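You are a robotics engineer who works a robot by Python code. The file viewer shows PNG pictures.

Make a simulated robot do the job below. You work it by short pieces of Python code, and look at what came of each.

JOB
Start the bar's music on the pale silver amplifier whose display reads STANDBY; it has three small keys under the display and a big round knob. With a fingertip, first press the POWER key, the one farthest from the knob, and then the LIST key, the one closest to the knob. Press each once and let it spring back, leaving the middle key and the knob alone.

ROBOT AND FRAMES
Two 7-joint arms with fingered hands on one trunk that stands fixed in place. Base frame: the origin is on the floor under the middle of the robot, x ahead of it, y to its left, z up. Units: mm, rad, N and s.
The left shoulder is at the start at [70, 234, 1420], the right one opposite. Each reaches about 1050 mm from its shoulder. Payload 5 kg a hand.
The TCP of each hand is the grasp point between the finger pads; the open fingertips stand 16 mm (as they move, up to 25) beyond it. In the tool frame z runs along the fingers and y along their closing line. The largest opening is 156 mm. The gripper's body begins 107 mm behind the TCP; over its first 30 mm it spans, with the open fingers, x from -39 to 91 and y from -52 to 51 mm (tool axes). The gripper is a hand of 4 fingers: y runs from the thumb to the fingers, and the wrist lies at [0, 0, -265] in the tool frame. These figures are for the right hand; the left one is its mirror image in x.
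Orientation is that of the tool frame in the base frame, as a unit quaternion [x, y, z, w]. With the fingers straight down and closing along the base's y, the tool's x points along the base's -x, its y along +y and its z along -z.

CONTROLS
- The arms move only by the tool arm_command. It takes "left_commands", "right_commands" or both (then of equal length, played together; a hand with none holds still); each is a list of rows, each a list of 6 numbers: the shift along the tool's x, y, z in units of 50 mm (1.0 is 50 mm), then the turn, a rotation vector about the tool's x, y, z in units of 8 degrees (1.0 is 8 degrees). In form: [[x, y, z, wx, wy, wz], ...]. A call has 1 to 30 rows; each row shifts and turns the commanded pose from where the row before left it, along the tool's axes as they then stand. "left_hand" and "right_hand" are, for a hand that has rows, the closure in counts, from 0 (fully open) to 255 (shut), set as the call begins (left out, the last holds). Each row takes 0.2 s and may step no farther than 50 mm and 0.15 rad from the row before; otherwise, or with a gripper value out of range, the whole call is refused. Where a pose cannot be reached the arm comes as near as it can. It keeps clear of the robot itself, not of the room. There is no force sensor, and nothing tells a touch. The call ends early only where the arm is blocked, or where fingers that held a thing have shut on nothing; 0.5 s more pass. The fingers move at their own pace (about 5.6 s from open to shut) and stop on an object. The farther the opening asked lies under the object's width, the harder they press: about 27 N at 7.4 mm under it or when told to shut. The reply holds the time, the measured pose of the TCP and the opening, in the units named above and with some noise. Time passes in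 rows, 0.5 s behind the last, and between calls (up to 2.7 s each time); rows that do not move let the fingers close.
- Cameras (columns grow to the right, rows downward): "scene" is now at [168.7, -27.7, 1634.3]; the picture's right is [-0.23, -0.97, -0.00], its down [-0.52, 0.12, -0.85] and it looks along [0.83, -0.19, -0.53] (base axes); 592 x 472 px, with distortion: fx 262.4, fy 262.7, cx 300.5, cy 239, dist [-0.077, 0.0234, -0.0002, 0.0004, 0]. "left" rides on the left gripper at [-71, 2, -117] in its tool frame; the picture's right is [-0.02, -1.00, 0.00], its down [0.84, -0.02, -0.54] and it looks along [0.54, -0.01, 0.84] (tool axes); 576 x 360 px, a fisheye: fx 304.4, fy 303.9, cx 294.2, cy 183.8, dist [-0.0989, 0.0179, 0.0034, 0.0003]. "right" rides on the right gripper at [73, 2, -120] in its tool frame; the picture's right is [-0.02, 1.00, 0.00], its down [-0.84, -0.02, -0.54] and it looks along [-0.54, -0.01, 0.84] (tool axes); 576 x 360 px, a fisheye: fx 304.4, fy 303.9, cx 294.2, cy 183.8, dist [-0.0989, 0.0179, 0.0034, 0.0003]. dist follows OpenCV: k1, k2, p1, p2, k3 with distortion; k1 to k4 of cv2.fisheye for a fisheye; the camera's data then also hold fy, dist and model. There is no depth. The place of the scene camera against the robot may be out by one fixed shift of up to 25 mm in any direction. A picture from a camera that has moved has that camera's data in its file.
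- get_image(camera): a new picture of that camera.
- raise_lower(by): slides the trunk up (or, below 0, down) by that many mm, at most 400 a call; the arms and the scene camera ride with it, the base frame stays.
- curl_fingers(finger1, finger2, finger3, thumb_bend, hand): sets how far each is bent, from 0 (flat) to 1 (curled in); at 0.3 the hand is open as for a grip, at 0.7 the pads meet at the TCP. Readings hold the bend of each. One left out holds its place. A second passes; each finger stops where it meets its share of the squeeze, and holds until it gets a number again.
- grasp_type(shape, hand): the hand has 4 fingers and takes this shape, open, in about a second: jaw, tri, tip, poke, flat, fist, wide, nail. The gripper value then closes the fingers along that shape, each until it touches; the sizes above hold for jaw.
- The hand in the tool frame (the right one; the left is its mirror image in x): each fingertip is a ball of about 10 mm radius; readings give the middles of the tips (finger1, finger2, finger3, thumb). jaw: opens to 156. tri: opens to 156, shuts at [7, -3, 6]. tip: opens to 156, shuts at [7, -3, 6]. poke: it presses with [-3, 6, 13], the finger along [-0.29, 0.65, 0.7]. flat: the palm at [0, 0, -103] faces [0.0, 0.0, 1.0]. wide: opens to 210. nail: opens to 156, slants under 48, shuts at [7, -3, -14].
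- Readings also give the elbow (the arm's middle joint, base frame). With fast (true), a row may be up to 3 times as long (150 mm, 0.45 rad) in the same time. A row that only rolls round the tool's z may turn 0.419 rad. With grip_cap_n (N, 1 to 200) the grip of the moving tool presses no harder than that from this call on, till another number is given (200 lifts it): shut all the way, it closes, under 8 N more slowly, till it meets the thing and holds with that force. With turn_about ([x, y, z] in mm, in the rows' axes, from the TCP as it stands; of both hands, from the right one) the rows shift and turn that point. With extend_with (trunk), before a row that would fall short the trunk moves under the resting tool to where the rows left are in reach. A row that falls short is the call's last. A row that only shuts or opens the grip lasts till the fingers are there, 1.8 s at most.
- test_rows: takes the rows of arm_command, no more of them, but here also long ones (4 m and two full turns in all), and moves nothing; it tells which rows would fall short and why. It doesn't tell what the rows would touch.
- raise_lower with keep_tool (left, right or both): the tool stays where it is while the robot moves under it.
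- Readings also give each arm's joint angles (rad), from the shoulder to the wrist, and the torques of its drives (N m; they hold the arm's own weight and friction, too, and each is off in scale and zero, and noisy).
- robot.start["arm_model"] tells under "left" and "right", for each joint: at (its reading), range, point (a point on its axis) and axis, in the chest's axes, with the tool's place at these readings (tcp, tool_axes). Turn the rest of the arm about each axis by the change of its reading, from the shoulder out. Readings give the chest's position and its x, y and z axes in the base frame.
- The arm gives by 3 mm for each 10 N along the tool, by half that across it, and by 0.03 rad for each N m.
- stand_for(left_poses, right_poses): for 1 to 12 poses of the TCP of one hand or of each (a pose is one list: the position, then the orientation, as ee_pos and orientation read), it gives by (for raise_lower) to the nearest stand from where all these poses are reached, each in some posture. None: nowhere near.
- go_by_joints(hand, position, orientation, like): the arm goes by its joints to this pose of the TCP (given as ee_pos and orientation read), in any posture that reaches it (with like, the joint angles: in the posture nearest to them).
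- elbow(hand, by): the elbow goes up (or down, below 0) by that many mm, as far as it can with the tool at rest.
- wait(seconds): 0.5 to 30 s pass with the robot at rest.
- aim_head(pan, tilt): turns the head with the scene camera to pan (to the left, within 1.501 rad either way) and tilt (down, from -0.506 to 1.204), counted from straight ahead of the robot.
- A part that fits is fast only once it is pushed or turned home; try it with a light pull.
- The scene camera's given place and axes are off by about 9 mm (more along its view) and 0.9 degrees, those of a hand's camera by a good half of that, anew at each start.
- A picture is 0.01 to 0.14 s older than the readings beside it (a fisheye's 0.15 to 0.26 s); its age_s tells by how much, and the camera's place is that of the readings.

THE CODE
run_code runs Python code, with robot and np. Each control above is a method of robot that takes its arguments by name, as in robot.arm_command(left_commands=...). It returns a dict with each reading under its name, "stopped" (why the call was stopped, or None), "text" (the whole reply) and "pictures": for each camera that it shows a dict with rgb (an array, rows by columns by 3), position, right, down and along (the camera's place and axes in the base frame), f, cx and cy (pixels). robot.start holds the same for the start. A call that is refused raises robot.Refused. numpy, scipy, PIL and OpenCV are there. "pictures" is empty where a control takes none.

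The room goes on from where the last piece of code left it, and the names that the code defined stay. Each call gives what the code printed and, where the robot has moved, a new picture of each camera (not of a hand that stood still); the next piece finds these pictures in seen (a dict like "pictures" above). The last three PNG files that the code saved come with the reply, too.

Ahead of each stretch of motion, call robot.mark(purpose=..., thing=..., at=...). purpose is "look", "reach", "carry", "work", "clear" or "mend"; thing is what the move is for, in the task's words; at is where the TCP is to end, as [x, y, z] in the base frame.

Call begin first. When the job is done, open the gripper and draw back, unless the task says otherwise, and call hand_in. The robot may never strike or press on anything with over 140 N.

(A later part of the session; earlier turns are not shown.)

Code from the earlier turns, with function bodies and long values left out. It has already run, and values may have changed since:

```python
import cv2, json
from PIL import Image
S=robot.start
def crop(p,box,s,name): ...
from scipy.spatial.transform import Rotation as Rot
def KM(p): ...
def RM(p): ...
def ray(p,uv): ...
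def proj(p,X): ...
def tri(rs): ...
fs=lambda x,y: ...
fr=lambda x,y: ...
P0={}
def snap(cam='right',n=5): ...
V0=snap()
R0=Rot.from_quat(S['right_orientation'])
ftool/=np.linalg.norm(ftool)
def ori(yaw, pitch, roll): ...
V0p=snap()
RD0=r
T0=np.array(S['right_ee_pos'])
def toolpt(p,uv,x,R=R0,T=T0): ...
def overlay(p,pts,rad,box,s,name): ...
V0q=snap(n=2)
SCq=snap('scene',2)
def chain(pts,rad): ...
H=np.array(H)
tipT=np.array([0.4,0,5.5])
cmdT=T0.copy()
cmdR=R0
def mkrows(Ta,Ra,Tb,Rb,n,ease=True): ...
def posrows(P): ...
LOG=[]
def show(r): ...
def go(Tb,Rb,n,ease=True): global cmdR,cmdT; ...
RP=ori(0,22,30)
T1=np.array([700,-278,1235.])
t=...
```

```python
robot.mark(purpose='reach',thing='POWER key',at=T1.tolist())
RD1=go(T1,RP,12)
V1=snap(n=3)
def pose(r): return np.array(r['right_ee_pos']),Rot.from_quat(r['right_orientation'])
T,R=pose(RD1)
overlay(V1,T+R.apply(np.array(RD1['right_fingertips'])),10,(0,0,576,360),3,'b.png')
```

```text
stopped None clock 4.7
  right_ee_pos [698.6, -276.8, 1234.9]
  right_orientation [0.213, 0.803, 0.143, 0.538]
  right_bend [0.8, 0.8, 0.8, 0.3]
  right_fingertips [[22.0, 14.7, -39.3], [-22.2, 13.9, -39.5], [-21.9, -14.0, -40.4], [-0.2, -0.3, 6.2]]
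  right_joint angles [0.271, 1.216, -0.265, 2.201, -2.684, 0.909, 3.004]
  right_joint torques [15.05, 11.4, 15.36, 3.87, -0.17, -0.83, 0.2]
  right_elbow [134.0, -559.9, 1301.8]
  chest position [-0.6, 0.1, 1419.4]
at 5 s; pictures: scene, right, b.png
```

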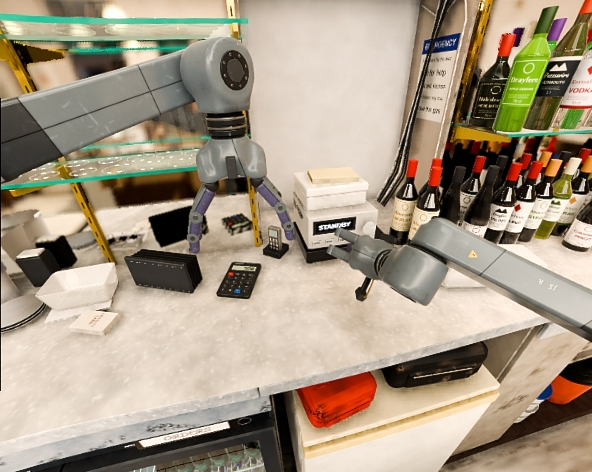

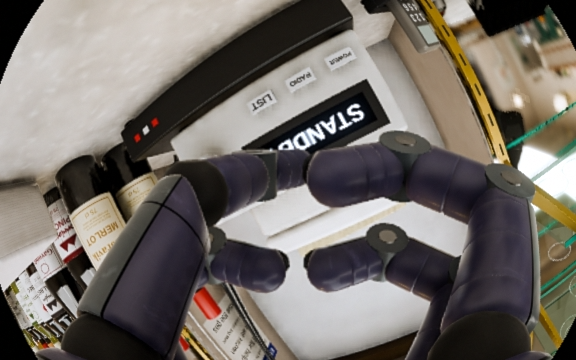

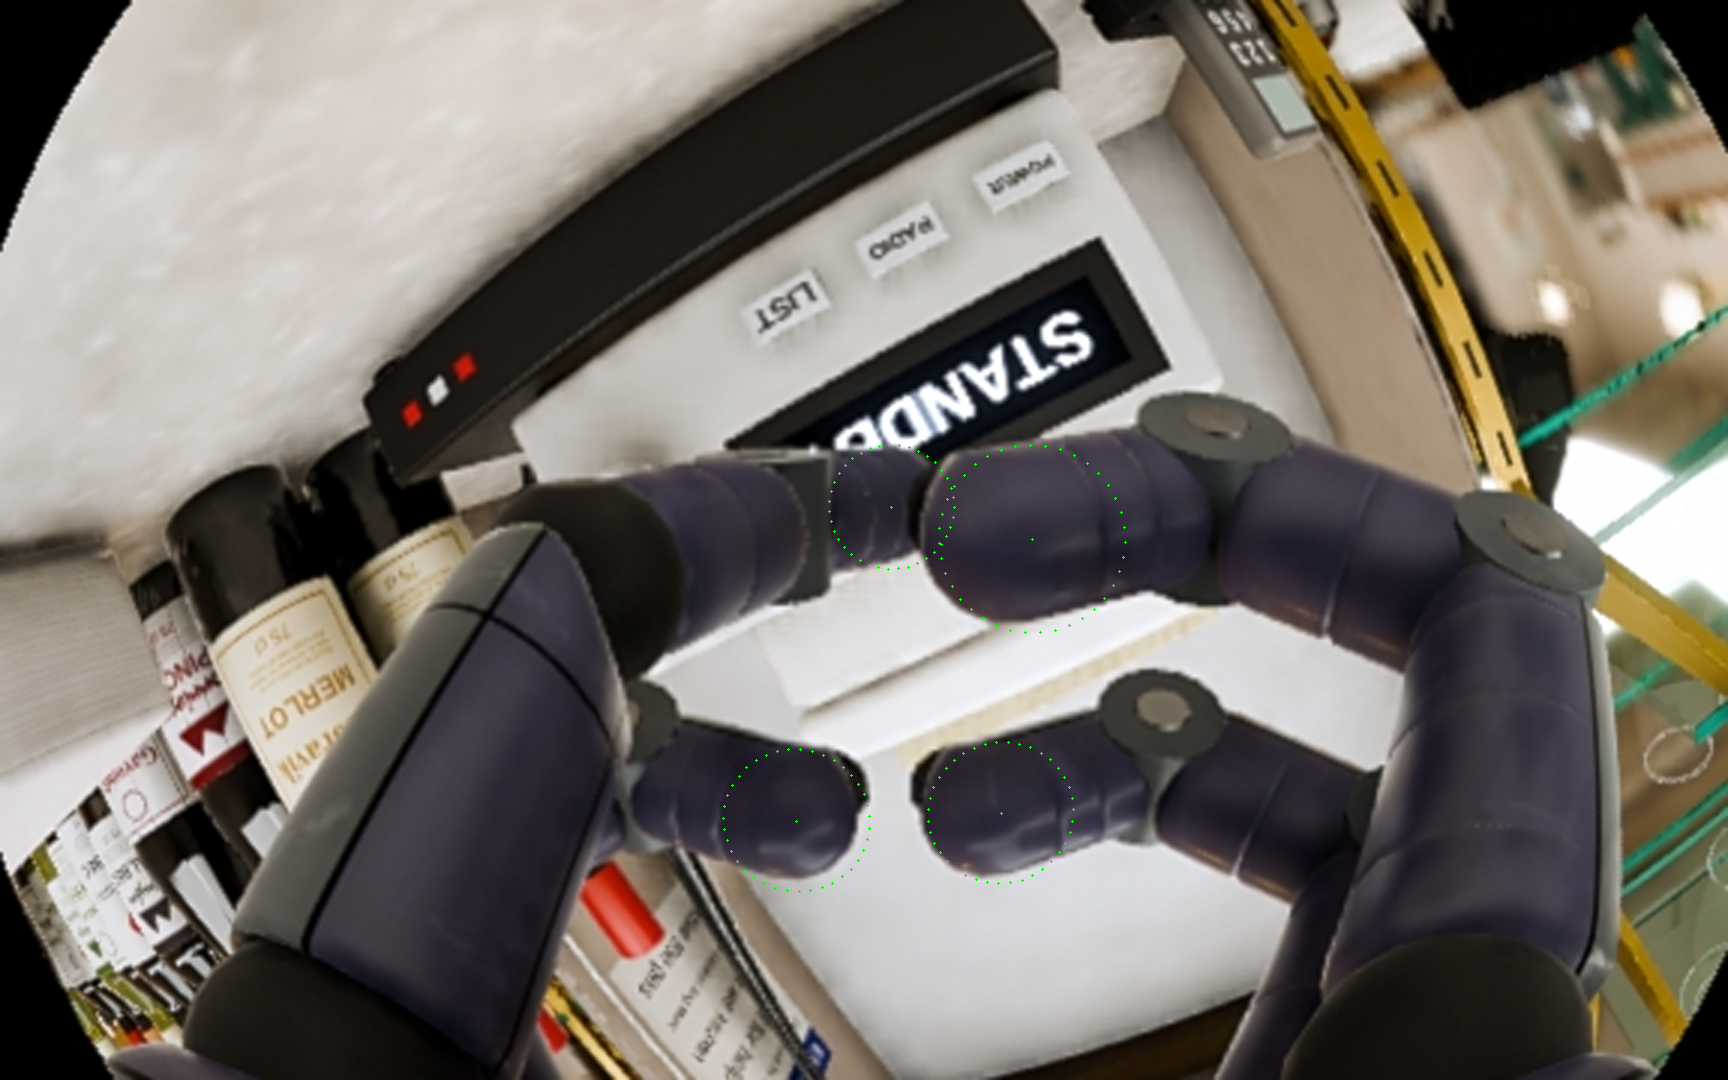

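```python
print(RP.as_quat(), np.degrees((RP.inv()*R).as_rotvec()))
crop(V1,(230,15,410,160),8,'a.png')
crop(V1,(110,100,190,170),10,'b.png')
crop(V0,(260,255,430,345),10,'c.png')
```

```text
[0.215 0.801 0.145 0.54 ] [ 0.151  0.317 -0.27 ]
at 5 s; pictures: a.png, b.png, c.png
```

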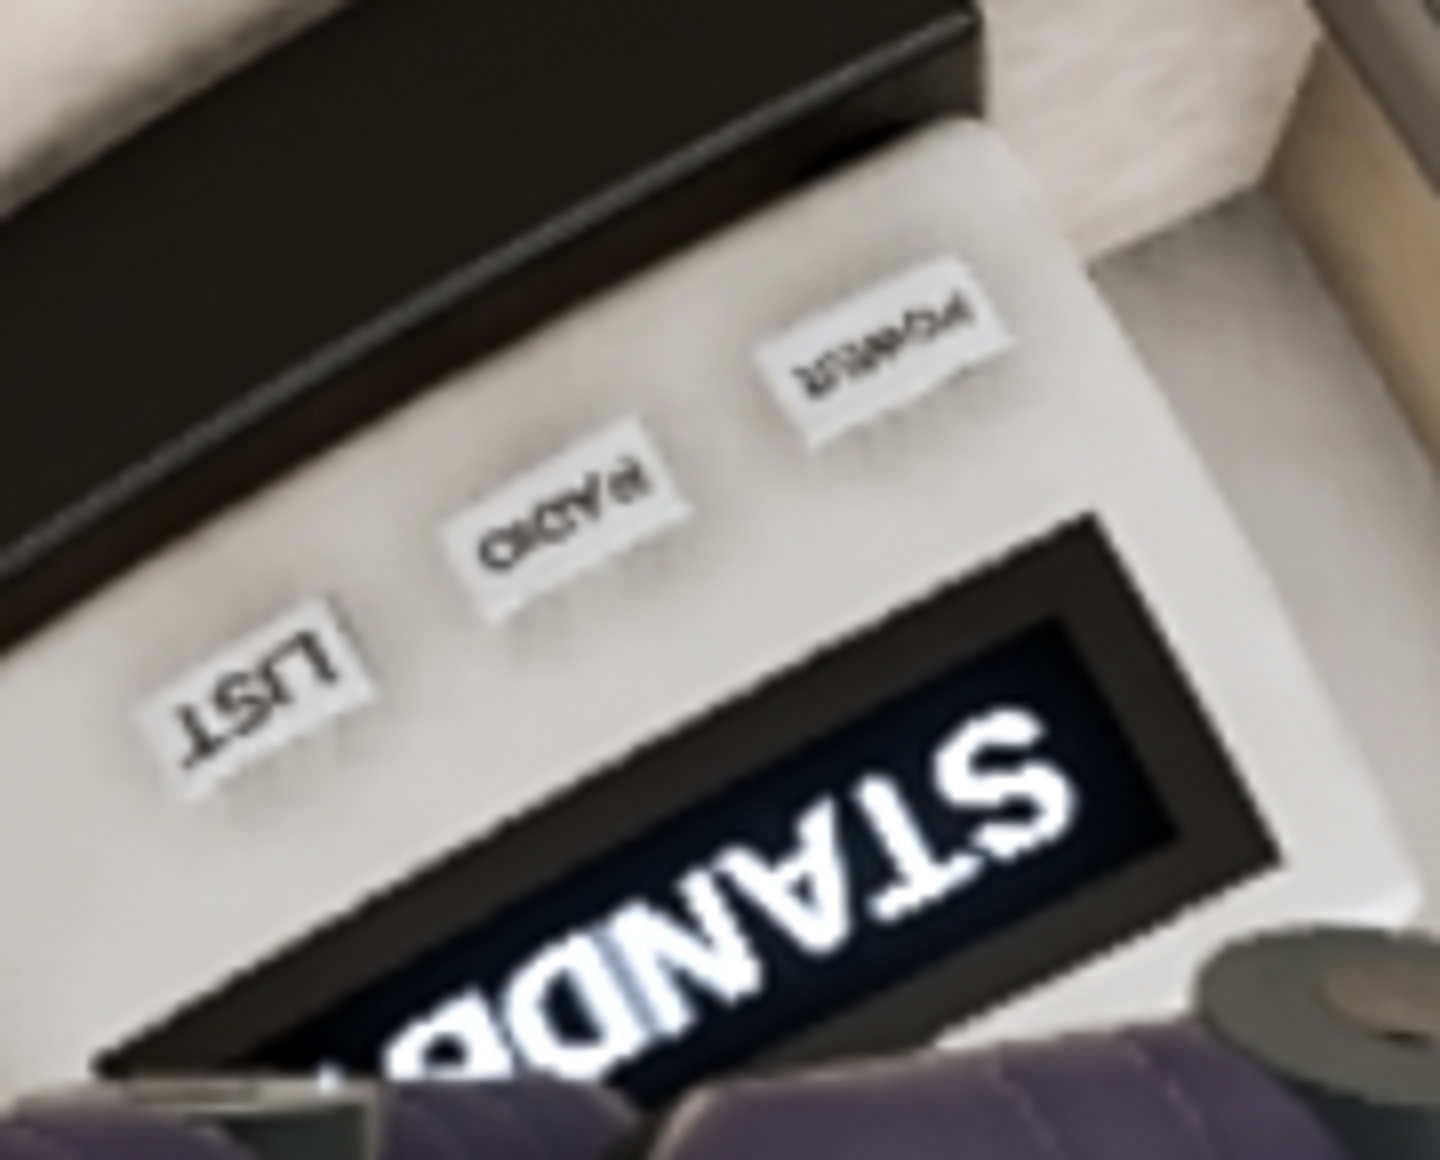

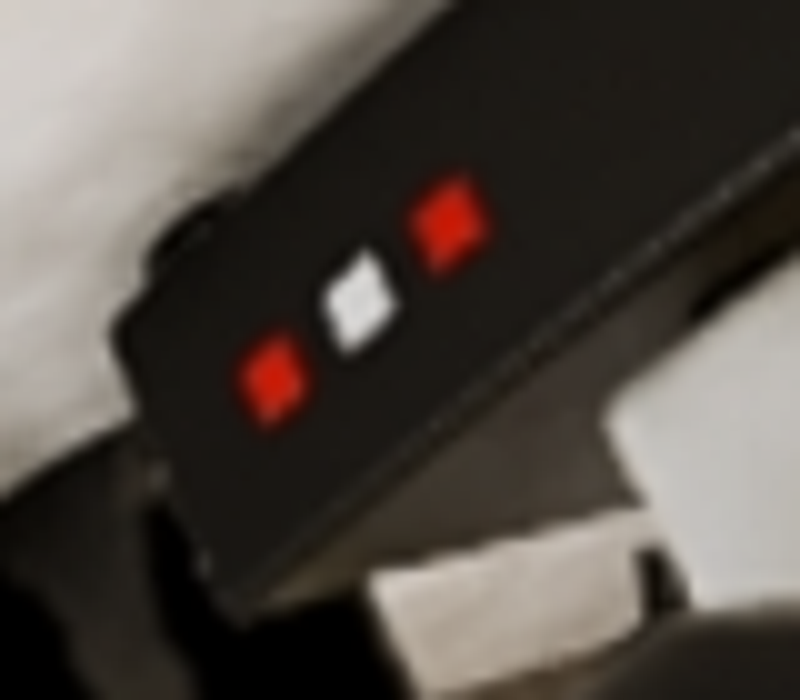

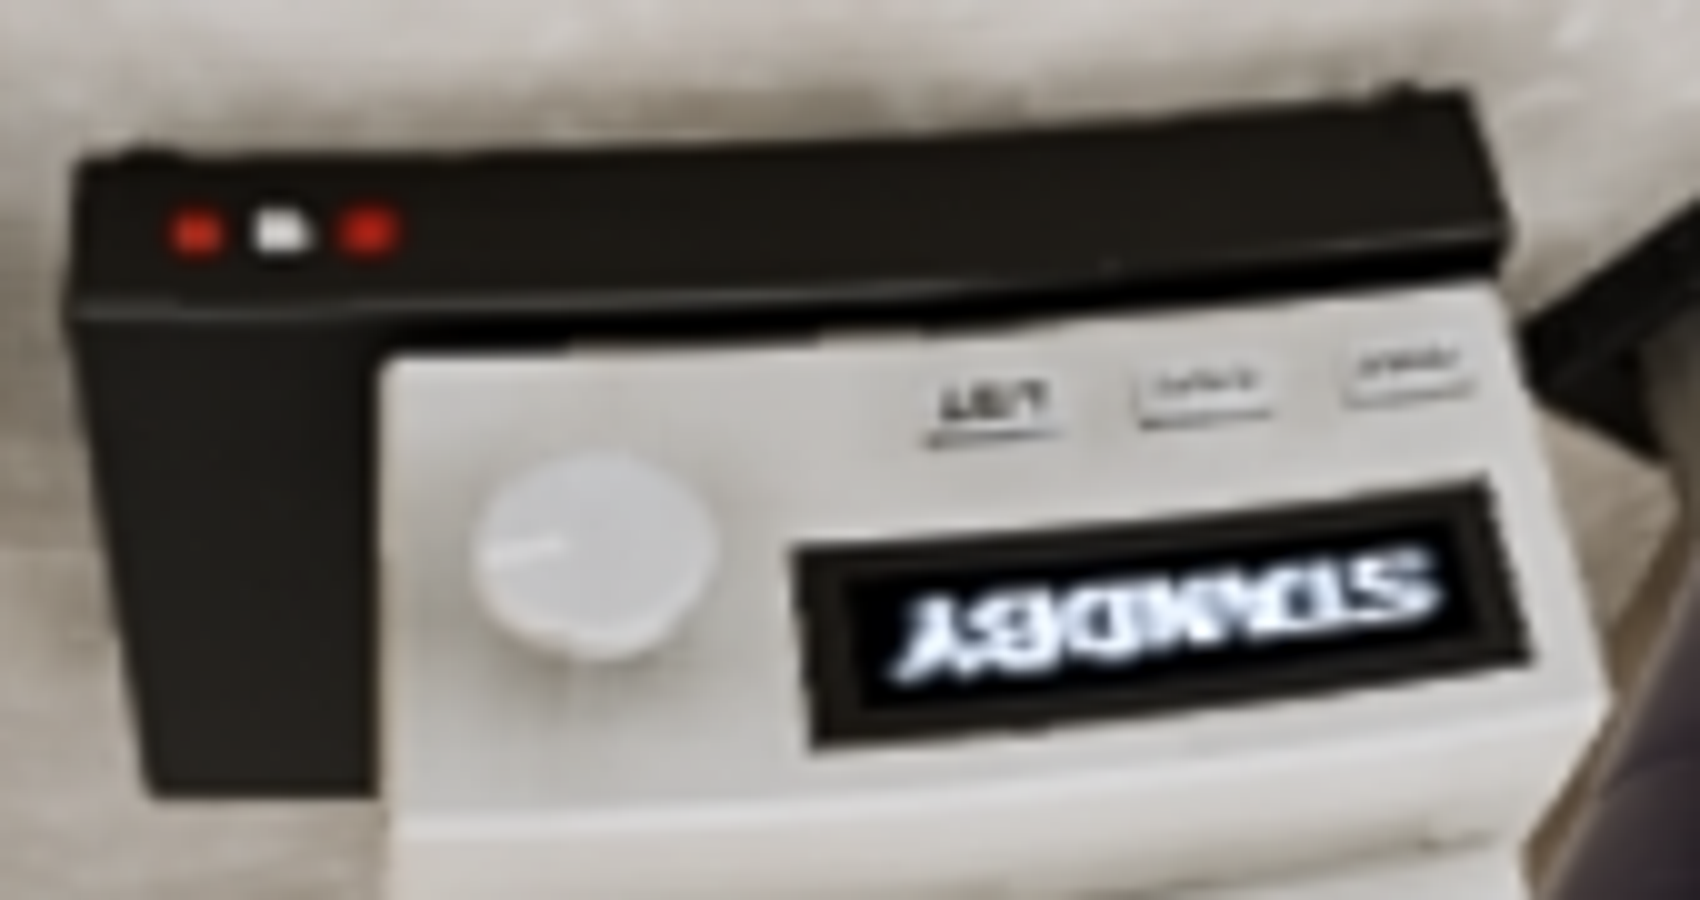

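```python
def cf(x0,y0,s): return lambda x,y:(x0+x/s-.5,y0+y/s-.5)
a=cf(230,15,8); b=cf(110,100,10); c=cf(260,255,10)
O0={'dBL':c(1487,475),'dTL':c(1537,662),'dBR':c(787,547),'dTR':c(809,754),'pow':c(1408,362),'mid':c(1205,382),'list':c(994,402),'red1':c(369,231),'wh':c(281,231),'red2':c(196,233),'aBR':c(378,355),'aBL':c(1495,278)}
O1={'dBL':a(1094,508),'dTL':a(1286,863),'dBR':a(88,1060),'pow':a(884,348),'mid':a(567,517),'list':a(257,697),'red1':b(449,224),'wh':b(359,302),'red2':b(274,380),'aBR':b(603,415),'aBL':a(975,100)}
P1={}
for k in O1:
    P1[k],e=tri([ray(V0,O0[k]),ray(V1,O1[k])]); print(k,P1[k],e,P0[k])
print('cam in tool',R.inv().apply(V1['position']-T))
```

```text
dBL [ 844.033 -213.459 1198.236] [0.5, 0.5] [ 831.288 -219.517 1212.226]
dTL [ 843.289 -213.698 1244.755] [0.3, 0.3] [ 834.878 -219.383 1255.367]
dBR [ 843.439 -352.915 1198.327] [0.4, 0.4] [ 825.106 -355.109 1216.525]
pow [ 838.838 -225.672 1170.98 ] [0.4, 0.4] [ 826.613 -231.235 1184.908]
mid [ 838.347 -268.094 1170.851] [0.1, 0.1] [ 827.642 -272.779 1184.514]
list [ 838.416 -310.546 1170.931] [0.0, 0.0] [ 821.031 -315.292 1189.023]
red1 [ 837.608 -429.433 1120.678] [0.2, 0.2] [ 812.709 -428.698 1146.474]
wh [ 838.155 -446.758 1120.237] [0.1, 0.1] [ 811.881 -444.751 1147.248]
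red2 [ 838.053 -463.68  1120.591] [0.1, 0.1] [ 809.949 -460.47  1148.607]
aBR [ 845.195 -427.374 1148.06 ] [0.9, 0.9] [ 820.996 -426.288 1171.754]
aBL [ 845.734 -198.828 1146.916] [0.7, 0.7] [ 834.245 -205.324 1160.885]
cam in tool [  73.31     0.117 -120.23 ]
at 5 s; pictures: none, as the robot has not moved
```

```python
Rc=R0.inv().as_matrix()@RM(V0); tc=R0.inv().apply(V0['position']-T0)
def tcp_from_cam(p):
    Rm=Rot.from_matrix(RM(p)@Rc.T); return p['position']-Rm.apply(tc),Rm
for p in (V1,seen['right']):
    Tt,Rt=tcp_from_cam(p); print(Tt,np.degrees((RP.inv()*Rt).as_rotvec()))
print(V1['pos_sd'])
for uv,x in [((1215,422),33),((1532,537),34),((1163,709),-11)]:
    print(toolpt(V1,(uv[0]/3-.5,uv[1]/3-.5),x,Rt,Tt))
H=[]
for sx,sy in [(1,1),(-1,1),(-1,-1)]:
    H+=chain([(22*sx,14*sy,-39),(22*sx,38*sy,-28),(22*sx,65*sy,-57),(22*sx,40*sy,-105)],[12,13,15])
H+=chain([(10,-20,-15),(20,-45,-38),(22,-45,-105)],[11,15])
for x in (-39,39):
    for y in (-54,54): H+= [[x,y,-107,3],[x,y,-165,3]]
H+=[[91,y,z,3] for y in (-20,20) for z in (-107,-137)]+[[0,0,-265,60]]
H=np.array(H); tipT=np.array([0.,0,6.])
for a_ in [(0,22,30),(0,22,24),(0,24,24),(0,24,20),(-4,24,20),(-4,24,24)]:
    R=ori(*a_); W=R.apply(H[:,:3]-tipT); rad=H[:,3]
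    dr=np.maximum(np.hypot(W[:,1]+81,W[:,2]-42)-23,0); dx=np.maximum((10-22)-W[:,0],0)
    print(a_,'panel %.0f knob %.0f counter %.0f'%((10-W[:,0]-rad).min(),(np.hypot(dr,dx)-rad).min(),(W[:,2]-rad+70).min()))
AM=S['arm_model']['right']
def fk(q):
    Rm=np.eye(3); t=np.zeros(3); ax=[]; pt=[]
    for i in range(7):
        a0=np.array(AM['axis'][i]); a0=a0/np.linalg.norm(a0); p0=np.array(AM['point'][i])
        ax.append(Rm@a0); pt.append(Rm@p0+t)
        Ri=Rot.from_rotvec(a0*(q[i]-AM['at'][i])).as_matrix()
        t=t+Rm@(p0-Ri@p0); Rm=Rm@Ri
    ch=np.array([-.5,0,1419.6])
    return Rm@np.array(AM['tcp'])+t+ch,Rot.from_matrix(Rm@np.array(AM['tool_axes']).T),np.array(ax),np.array(pt)+ch
from scipy.optimize import least_squares
q1=np.array(RD1['right_joint angles']); print(fk(q1)[0])
def ik(T,R,q0):
    f=lambda q:np.r_[fk(q)[0]-T,300*(fk(q)[1].inv()*R).as_rotvec(),1.0*(q-q0)]
    return least_squares(f,q0).x
for a_ in [(0,22,30),(0,24,24),(-4,24,20)]:
    for y in (-226,-310): print(a_,y,ik(np.array([826,y,1173]),ori(*a_),q1))
```

```text
[ 698.006 -278.069 1234.456] [-0.076  0.16  -0.101]
[ 698.006 -278.069 1234.456] [-0.076  0.16  -0.101]
[0. 0. 0.]
[ 33.     37.55  -32.323]
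[ 34.     67.191 -58.649]
[-11.     38.409 -31.138]
(0, 22, 30) panel 14 knob 18 counter 27
(0, 22, 24) panel 15 knob 15 counter 25
(0, 24, 24) panel 14 knob 14 counter 30
(0, 24, 20) panel 14 knob 13 counter 29
(-4, 24, 20) panel 12 knob 16 counter 29
(-4, 24, 24) panel 12 knob 18 counter 30
[ 697.634 -275.998 1235.455]
(0, 22, 30) -226 [ 0.557  0.774 -0.525  1.782 -2.882  0.858  2.811]
(0, 22, 30) -310 [ 0.508  0.931 -0.466  1.734 -2.707  0.716  2.74 ]
(0, 24, 24) -226 [ 0.595  0.787 -0.553  1.77  -2.835  0.887  2.697]
(0, 24, 24) -310 [ 0.544  0.941 -0.494  1.722 -2.661  0.745  2.617]
(-4, 24, 20) -226 [ 0.61   0.757 -0.571  1.781 -2.923  0.964  2.707]
(-4, 24, 20) -310 [ 0.556  0.912 -0.502  1.745 -2.766  0.826  2.644]
at 5 s; pictures: none, as the robot has not moved
```

```python
RP=ori(0,24,24)
KP=np.array([838.6,-225.7,1171.0]); KL=np.array([838.4,-310.5,1171.0])
T2=KP-[10+17,0,0]-RP.apply(tipT)+[1.2,-0.5,0.3]
t=robot.test_rows(right_commands=mkrows(cmdT,cmdR,T2,RP,6)+mkrows(T2,RP,T2+[24,0,0],RP,3)); print(t['text'])
if t['text'].startswith('every row'):
    robot.mark(purpose='reach',thing='POWER key',at=T2.tolist())
    RD2=go(T2,RP,6); V2=snap(n=3)
    T,R=pose(RD2); Tt,Rt=tcp_from_cam(V2)
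    print('cmd',T2,'tip',T+R.apply(tipT),'tip from cam',Tt+Rt.apply(tipT))
    overlay(V2,np.array(list(P1.values())),2,(0,0,576,360),3,'b.png')
```

```text
every row is in reach
right fingertips at the last pose, as now bent (base frame): [[788.0, -203.0, 1175.0], [803.0, -221.0, 1213.0], [799.0, -247.0, 1202.0], [835.0, -225.0, 1170.0]]
stopped None clock 6.4
  right_ee_pos [804.0, -224.8, 1173.9]
  right_orientation [0.175, 0.821, 0.114, 0.531]
  right_bend [0.8, 0.8, 0.8, 0.3]
  right_fingertips [[22.0, 14.7, -39.3], [-22.2, 13.9, -39.5], [-21.9, -14.0, -40.4], [-0.2, -0.3, 6.2]]
  right_joint angles [0.454, 0.728, -0.4, 1.852, -2.862, 0.929, 2.608]
  right_joint torques [22.55, 5.32, 14.02, 7.75, 0.32, -1.26, 0.09]
  right_elbow [215.4, -456.9, 1189.8]
  chest position [0.8, 0.2, 1419.3]
cmd [ 807.319 -226.2   1173.74 ] tip [ 809.473 -224.792 1171.441] tip from cam [ 810.083 -226.11  1169.532]
at 6 s; pictures: scene, right, b.png
```

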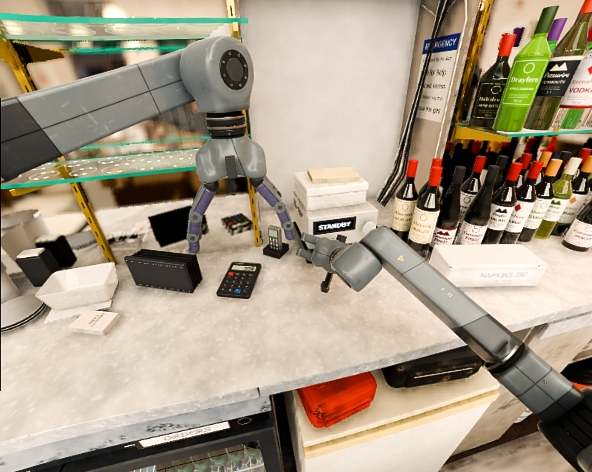

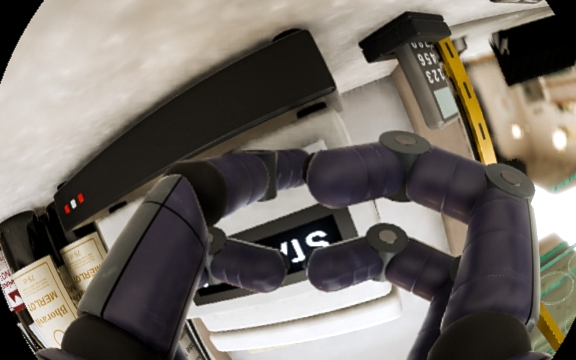

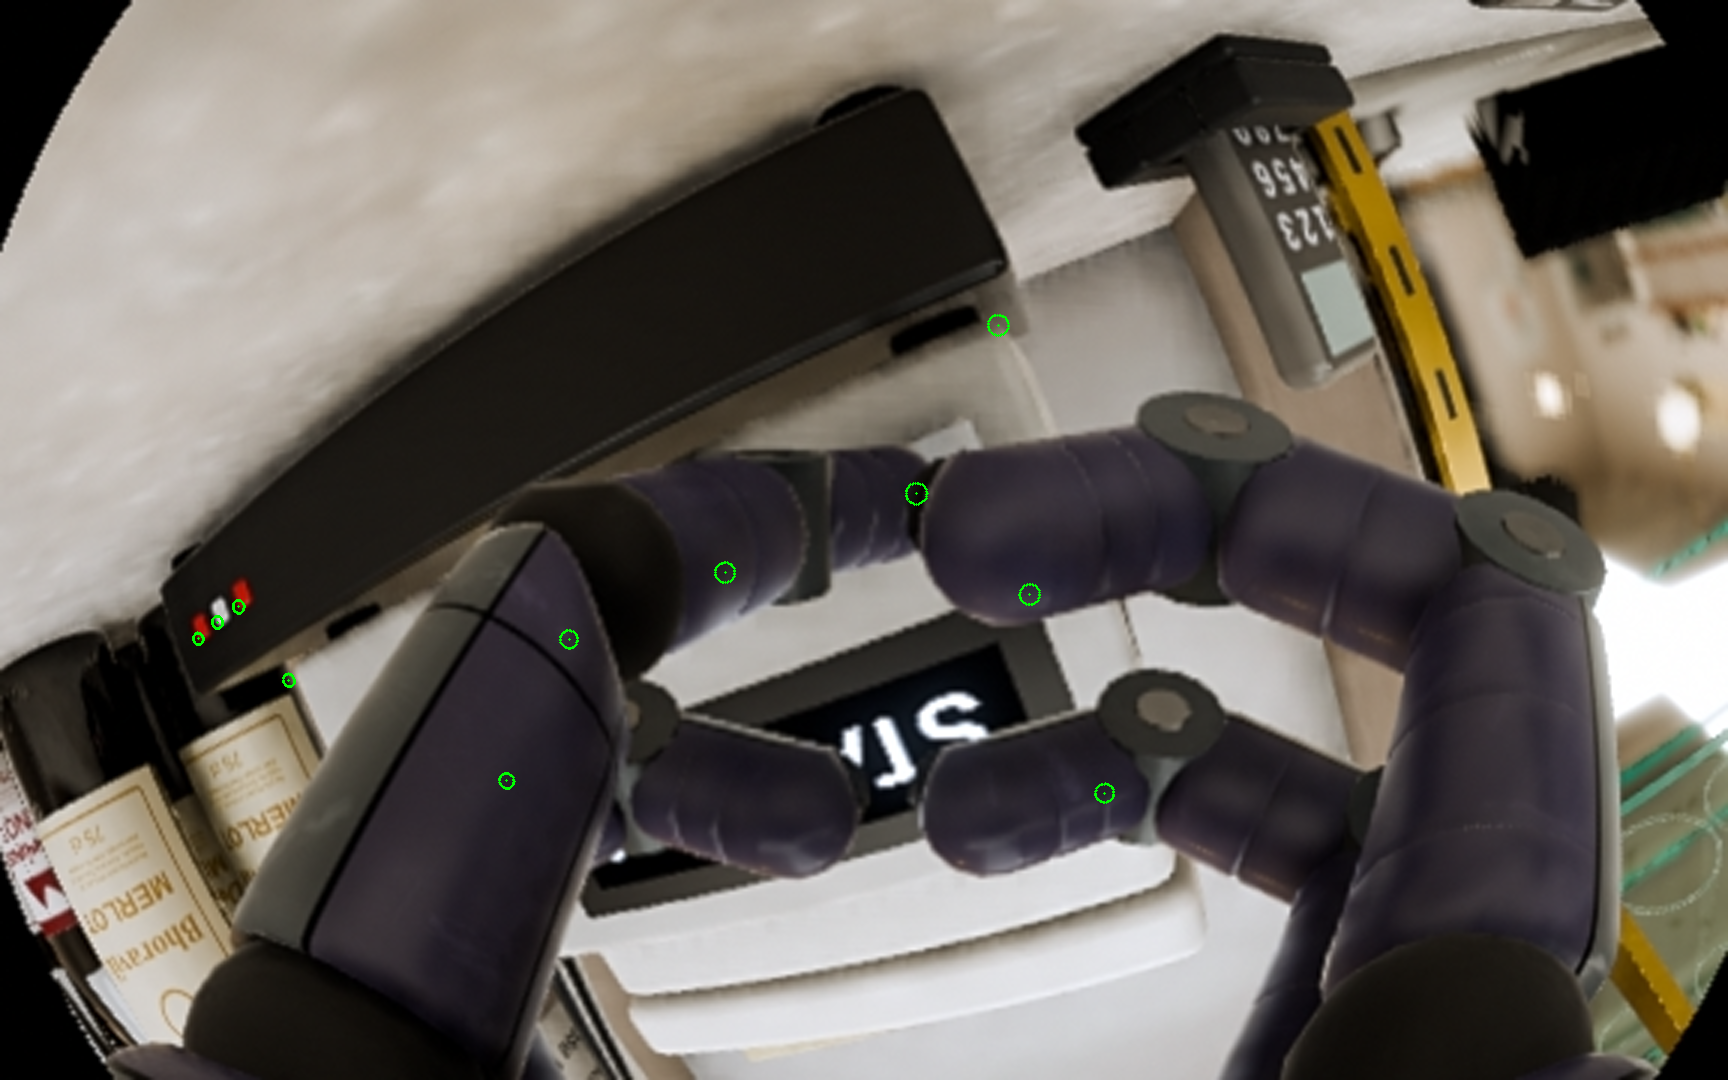

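```python
print(np.degrees((RP.inv()*R).as_rotvec()),np.degrees((RP.inv()*Rt).as_rotvec()))
V2b=snap(n=2); print(V2b['position'],V2['position'],V2b['age_s'])
def rect(p,x,y0=-180,y1=-490,z0=1275,z1=1090,s=5):
    ys=np.arange(y0,y1,-1/s); zs=np.arange(z0,z1,-1/s); Y,Z=np.meshgrid(ys,zs)
    uv=proj(p,np.c_[np.full(Y.size,x),Y.ravel(),Z.ravel()]).reshape(Y.shape+(2,)).astype(np.float32)
    return cv2.remap(np.clip(p['rgb'],0,255).astype(np.uint8),uv[...,0],uv[...,1],cv2.INTER_CUBIC)
A=rect(V1,843.5); B=rect(V2b,843.5)
Image.fromarray(A).save('a.png'); Image.fromarray(B).save('b.png')
crop(V2b,(180,20,400,320),5,'c.png')
```

```text
[0.01  0.21  0.115] [-0.046  0.088  0.283]
[ 668.1 -194.6 1160.8] [ 668.1 -194.6 1160.8] 0.221
at 6 s; pictures: a.png, b.png, c.png
```

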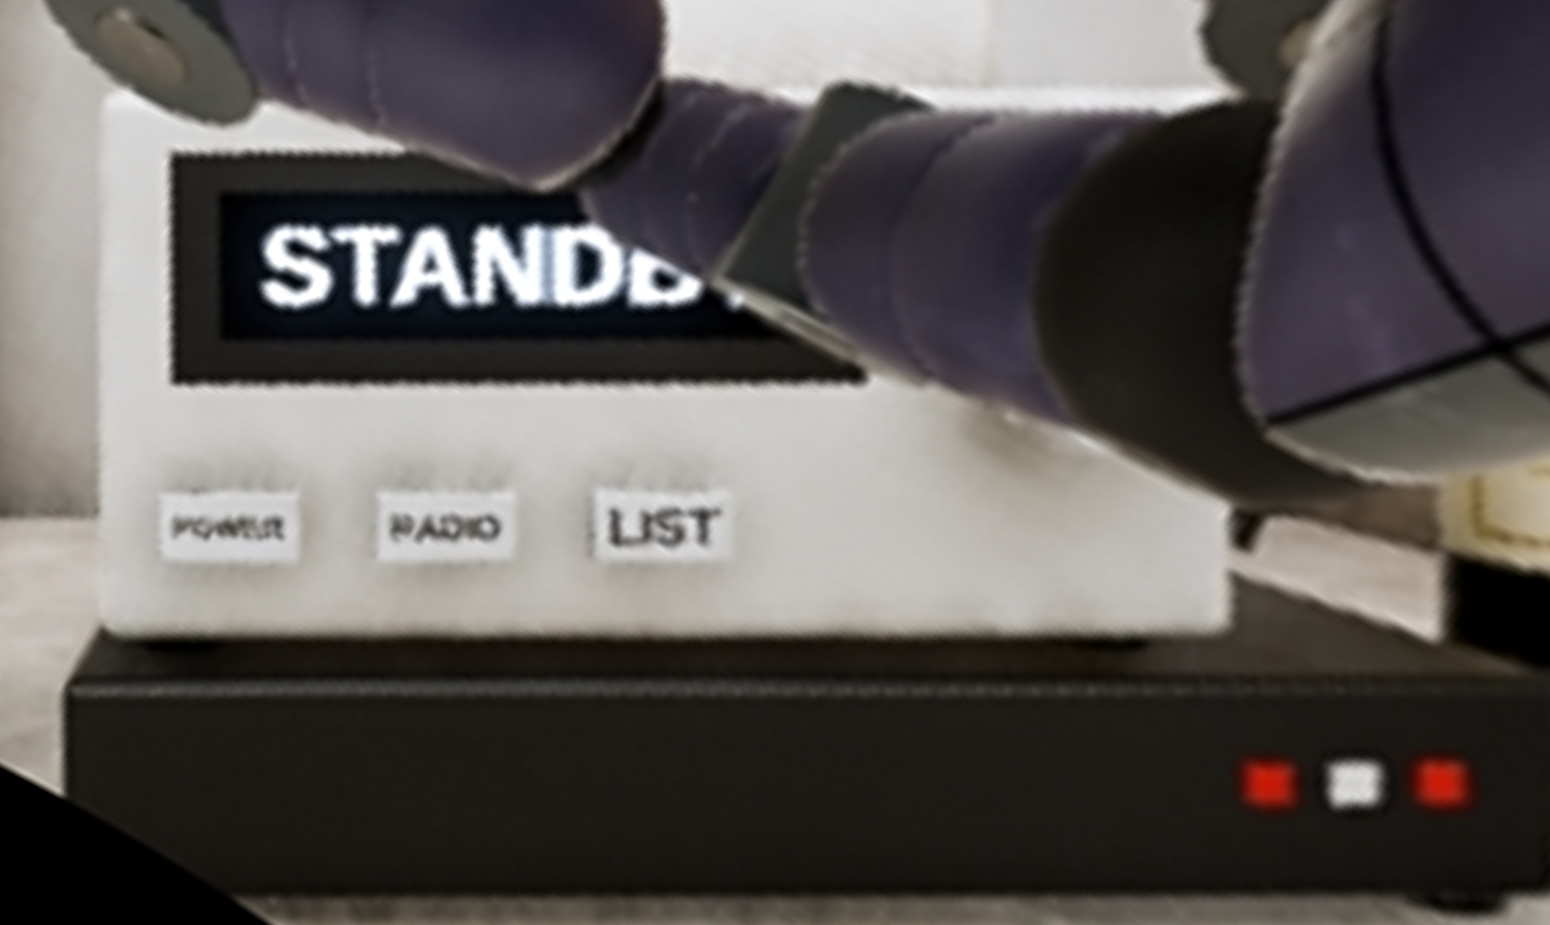

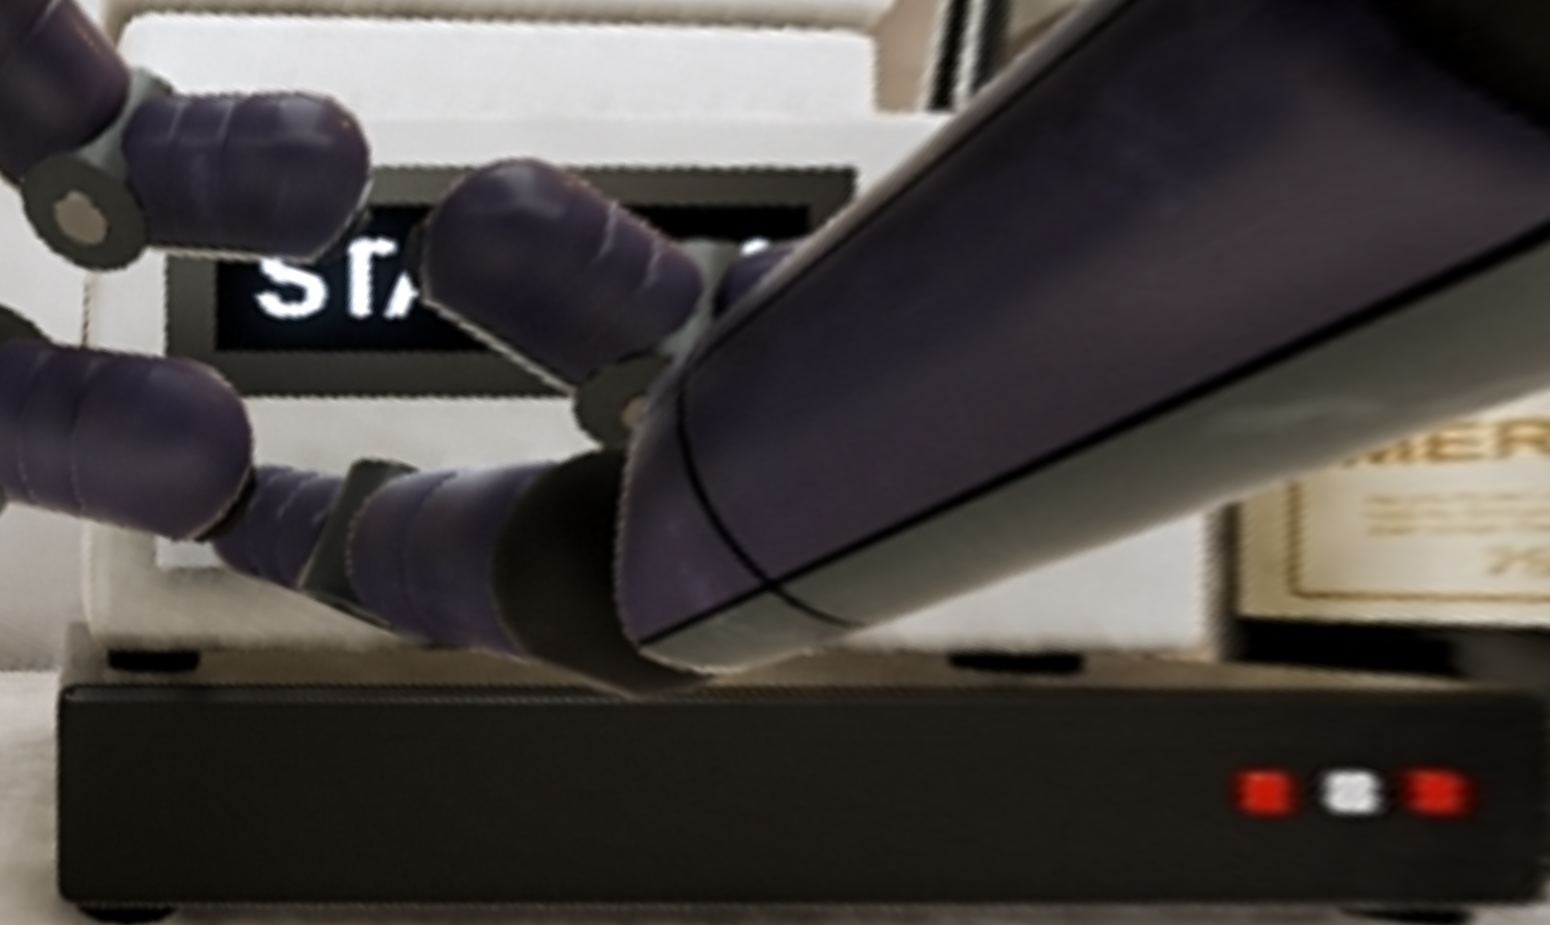

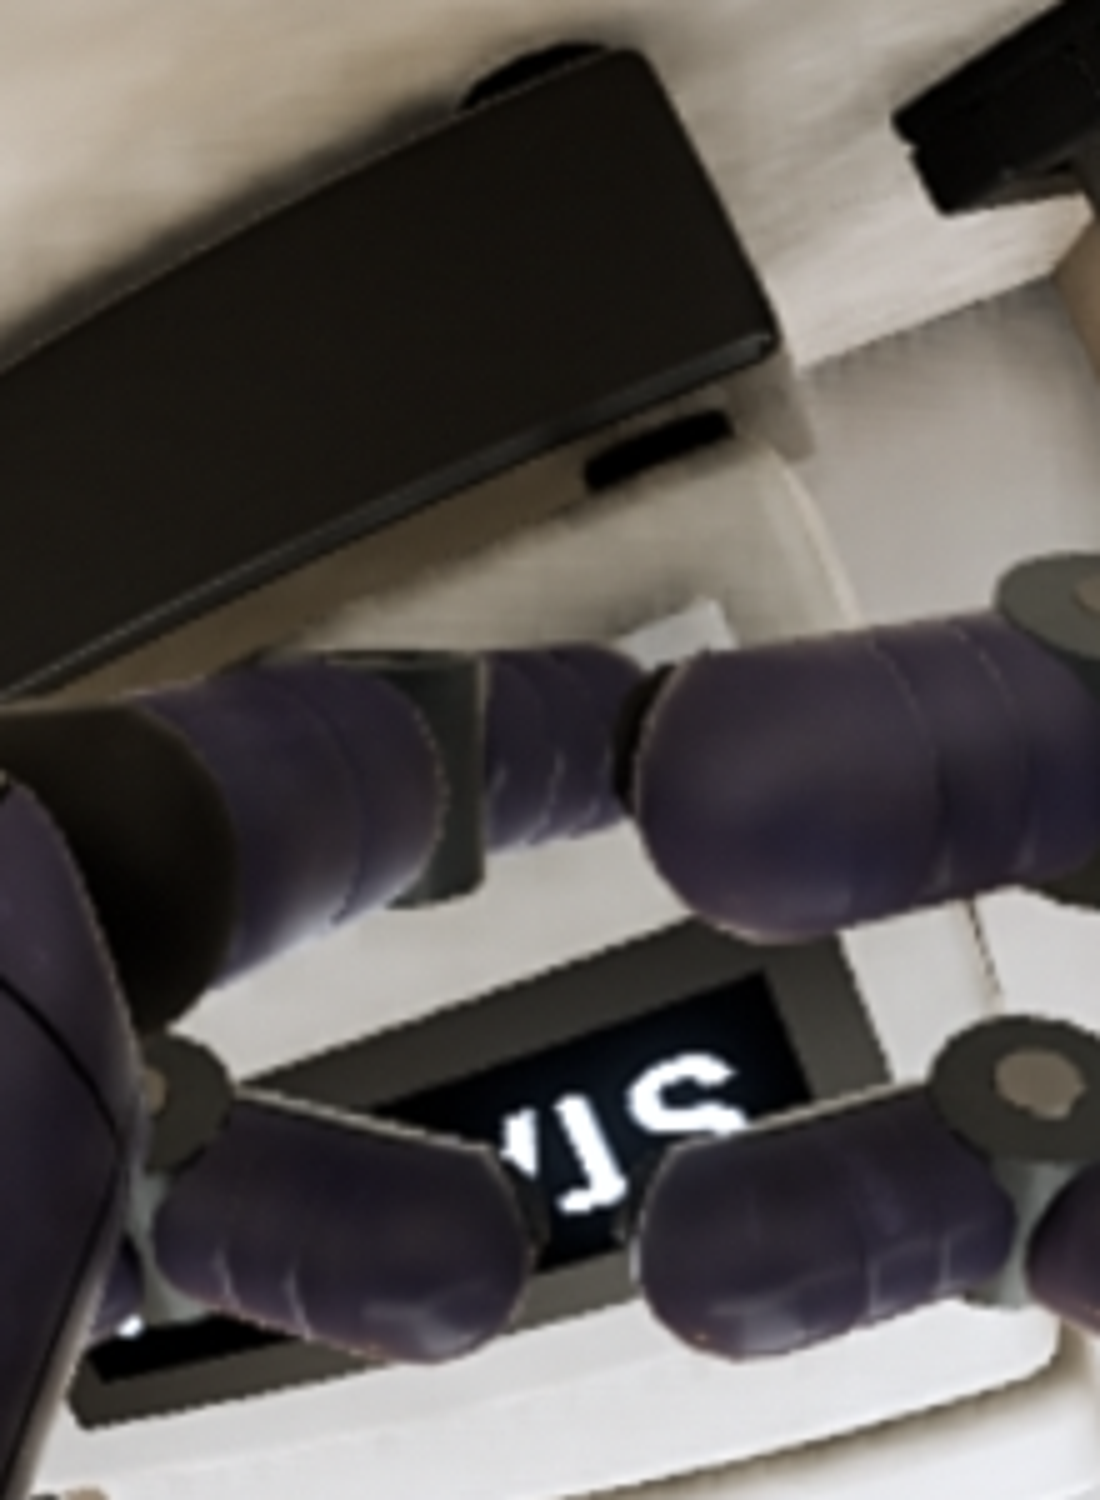

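```python
def path(pts):
    global cmdT
    P=[(cmdT,cmdR)]+[(np.array(p,float),cmdR) for p in pts]
    r=robot.arm_command(right_commands=posrows(P)); cmdT=P[-1][0]; LOG.append((cmdT,cmdR,r)); show(r); return r
def report(r,V):
    T,R=pose(r); Tt,Rt=tcp_from_cam(V); q=np.array(r['right_joint angles'])
    print('cmd tip',cmdT+cmdR.apply(tipT),'tip',T+R.apply(tipT),'tip from cam',Tt+Rt.apply(tipT),'fk',fk(q)[0]+fk(q)[1].apply(tipT),'rot',np.degrees((cmdR.inv()*R).as_rotvec()))
def force(ra,rb):
    q=np.array(rb['right_joint angles']); T,R,ax,pt=fk(q); J=np.cross(ax,T+R.apply(tipT)-pt)
    d=np.array(rb['right_joint torques'])-np.array(ra['right_joint torques'])
    print('dtau',d,'Jx',J[:,0]/1000,'F',np.linalg.lstsq(J/1000,d,rcond=None)[0])
Tp=T2+[24,1,-0.5]
robot.mark(purpose='work',thing='POWER key',at=Tp.tolist())
RD3=path([T2+[7,.5,-.3],T2+[14,1,-.5],T2+[18.5,1,-.5],T2+[21.5,1,-.5],Tp])
V3=snap(n=1); report(RD3,V3); force(RD2,RD3)
Image.fromarray(rect(V3,843.5)).save('b.png'); crop(V3,(180,20,400,320),5,'c.png')
```

```text
stopped None clock 7.7
  right_ee_pos [826.6, -224.4, 1172.8]
  right_orientation [0.176, 0.821, 0.113, 0.532]
  right_bend [0.8, 0.8, 0.8, 0.3]
  right_fingertips [[22.0, 14.7, -39.3], [-22.2, 13.9, -39.5], [-21.9, -14.0, -40.4], [-0.2, -0.3, 6.2]]
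  right_joint angles [0.511, 0.695, -0.429, 1.772, -2.857, 0.908, 2.585]
  right_joint torques [25.23, 4.66, 14.38, 7.86, -0.05, -1.77, 0.09]
  right_elbow [231.1, -449.0, 1188.6]
  chest position [-0.9, -0.8, 1418.7]
cmd tip [ 836.8 -225.2 1170.8] tip [ 832.075 -224.41  1170.347] tip from cam [ 831.966 -225.094 1169.876] fk [ 831.501 -223.94  1169.798] rot [0.145 0.083 0.135]
dtau [ 2.68 -0.66  0.36  0.11 -0.37 -0.51  0.  ] Jx [ 0.25   0.005  0.166 -0.144 -0.084 -0.092 -0.   ] F [6.151 1.462 0.904]
at 8 s; pictures: scene, right, b.png, c.png
```

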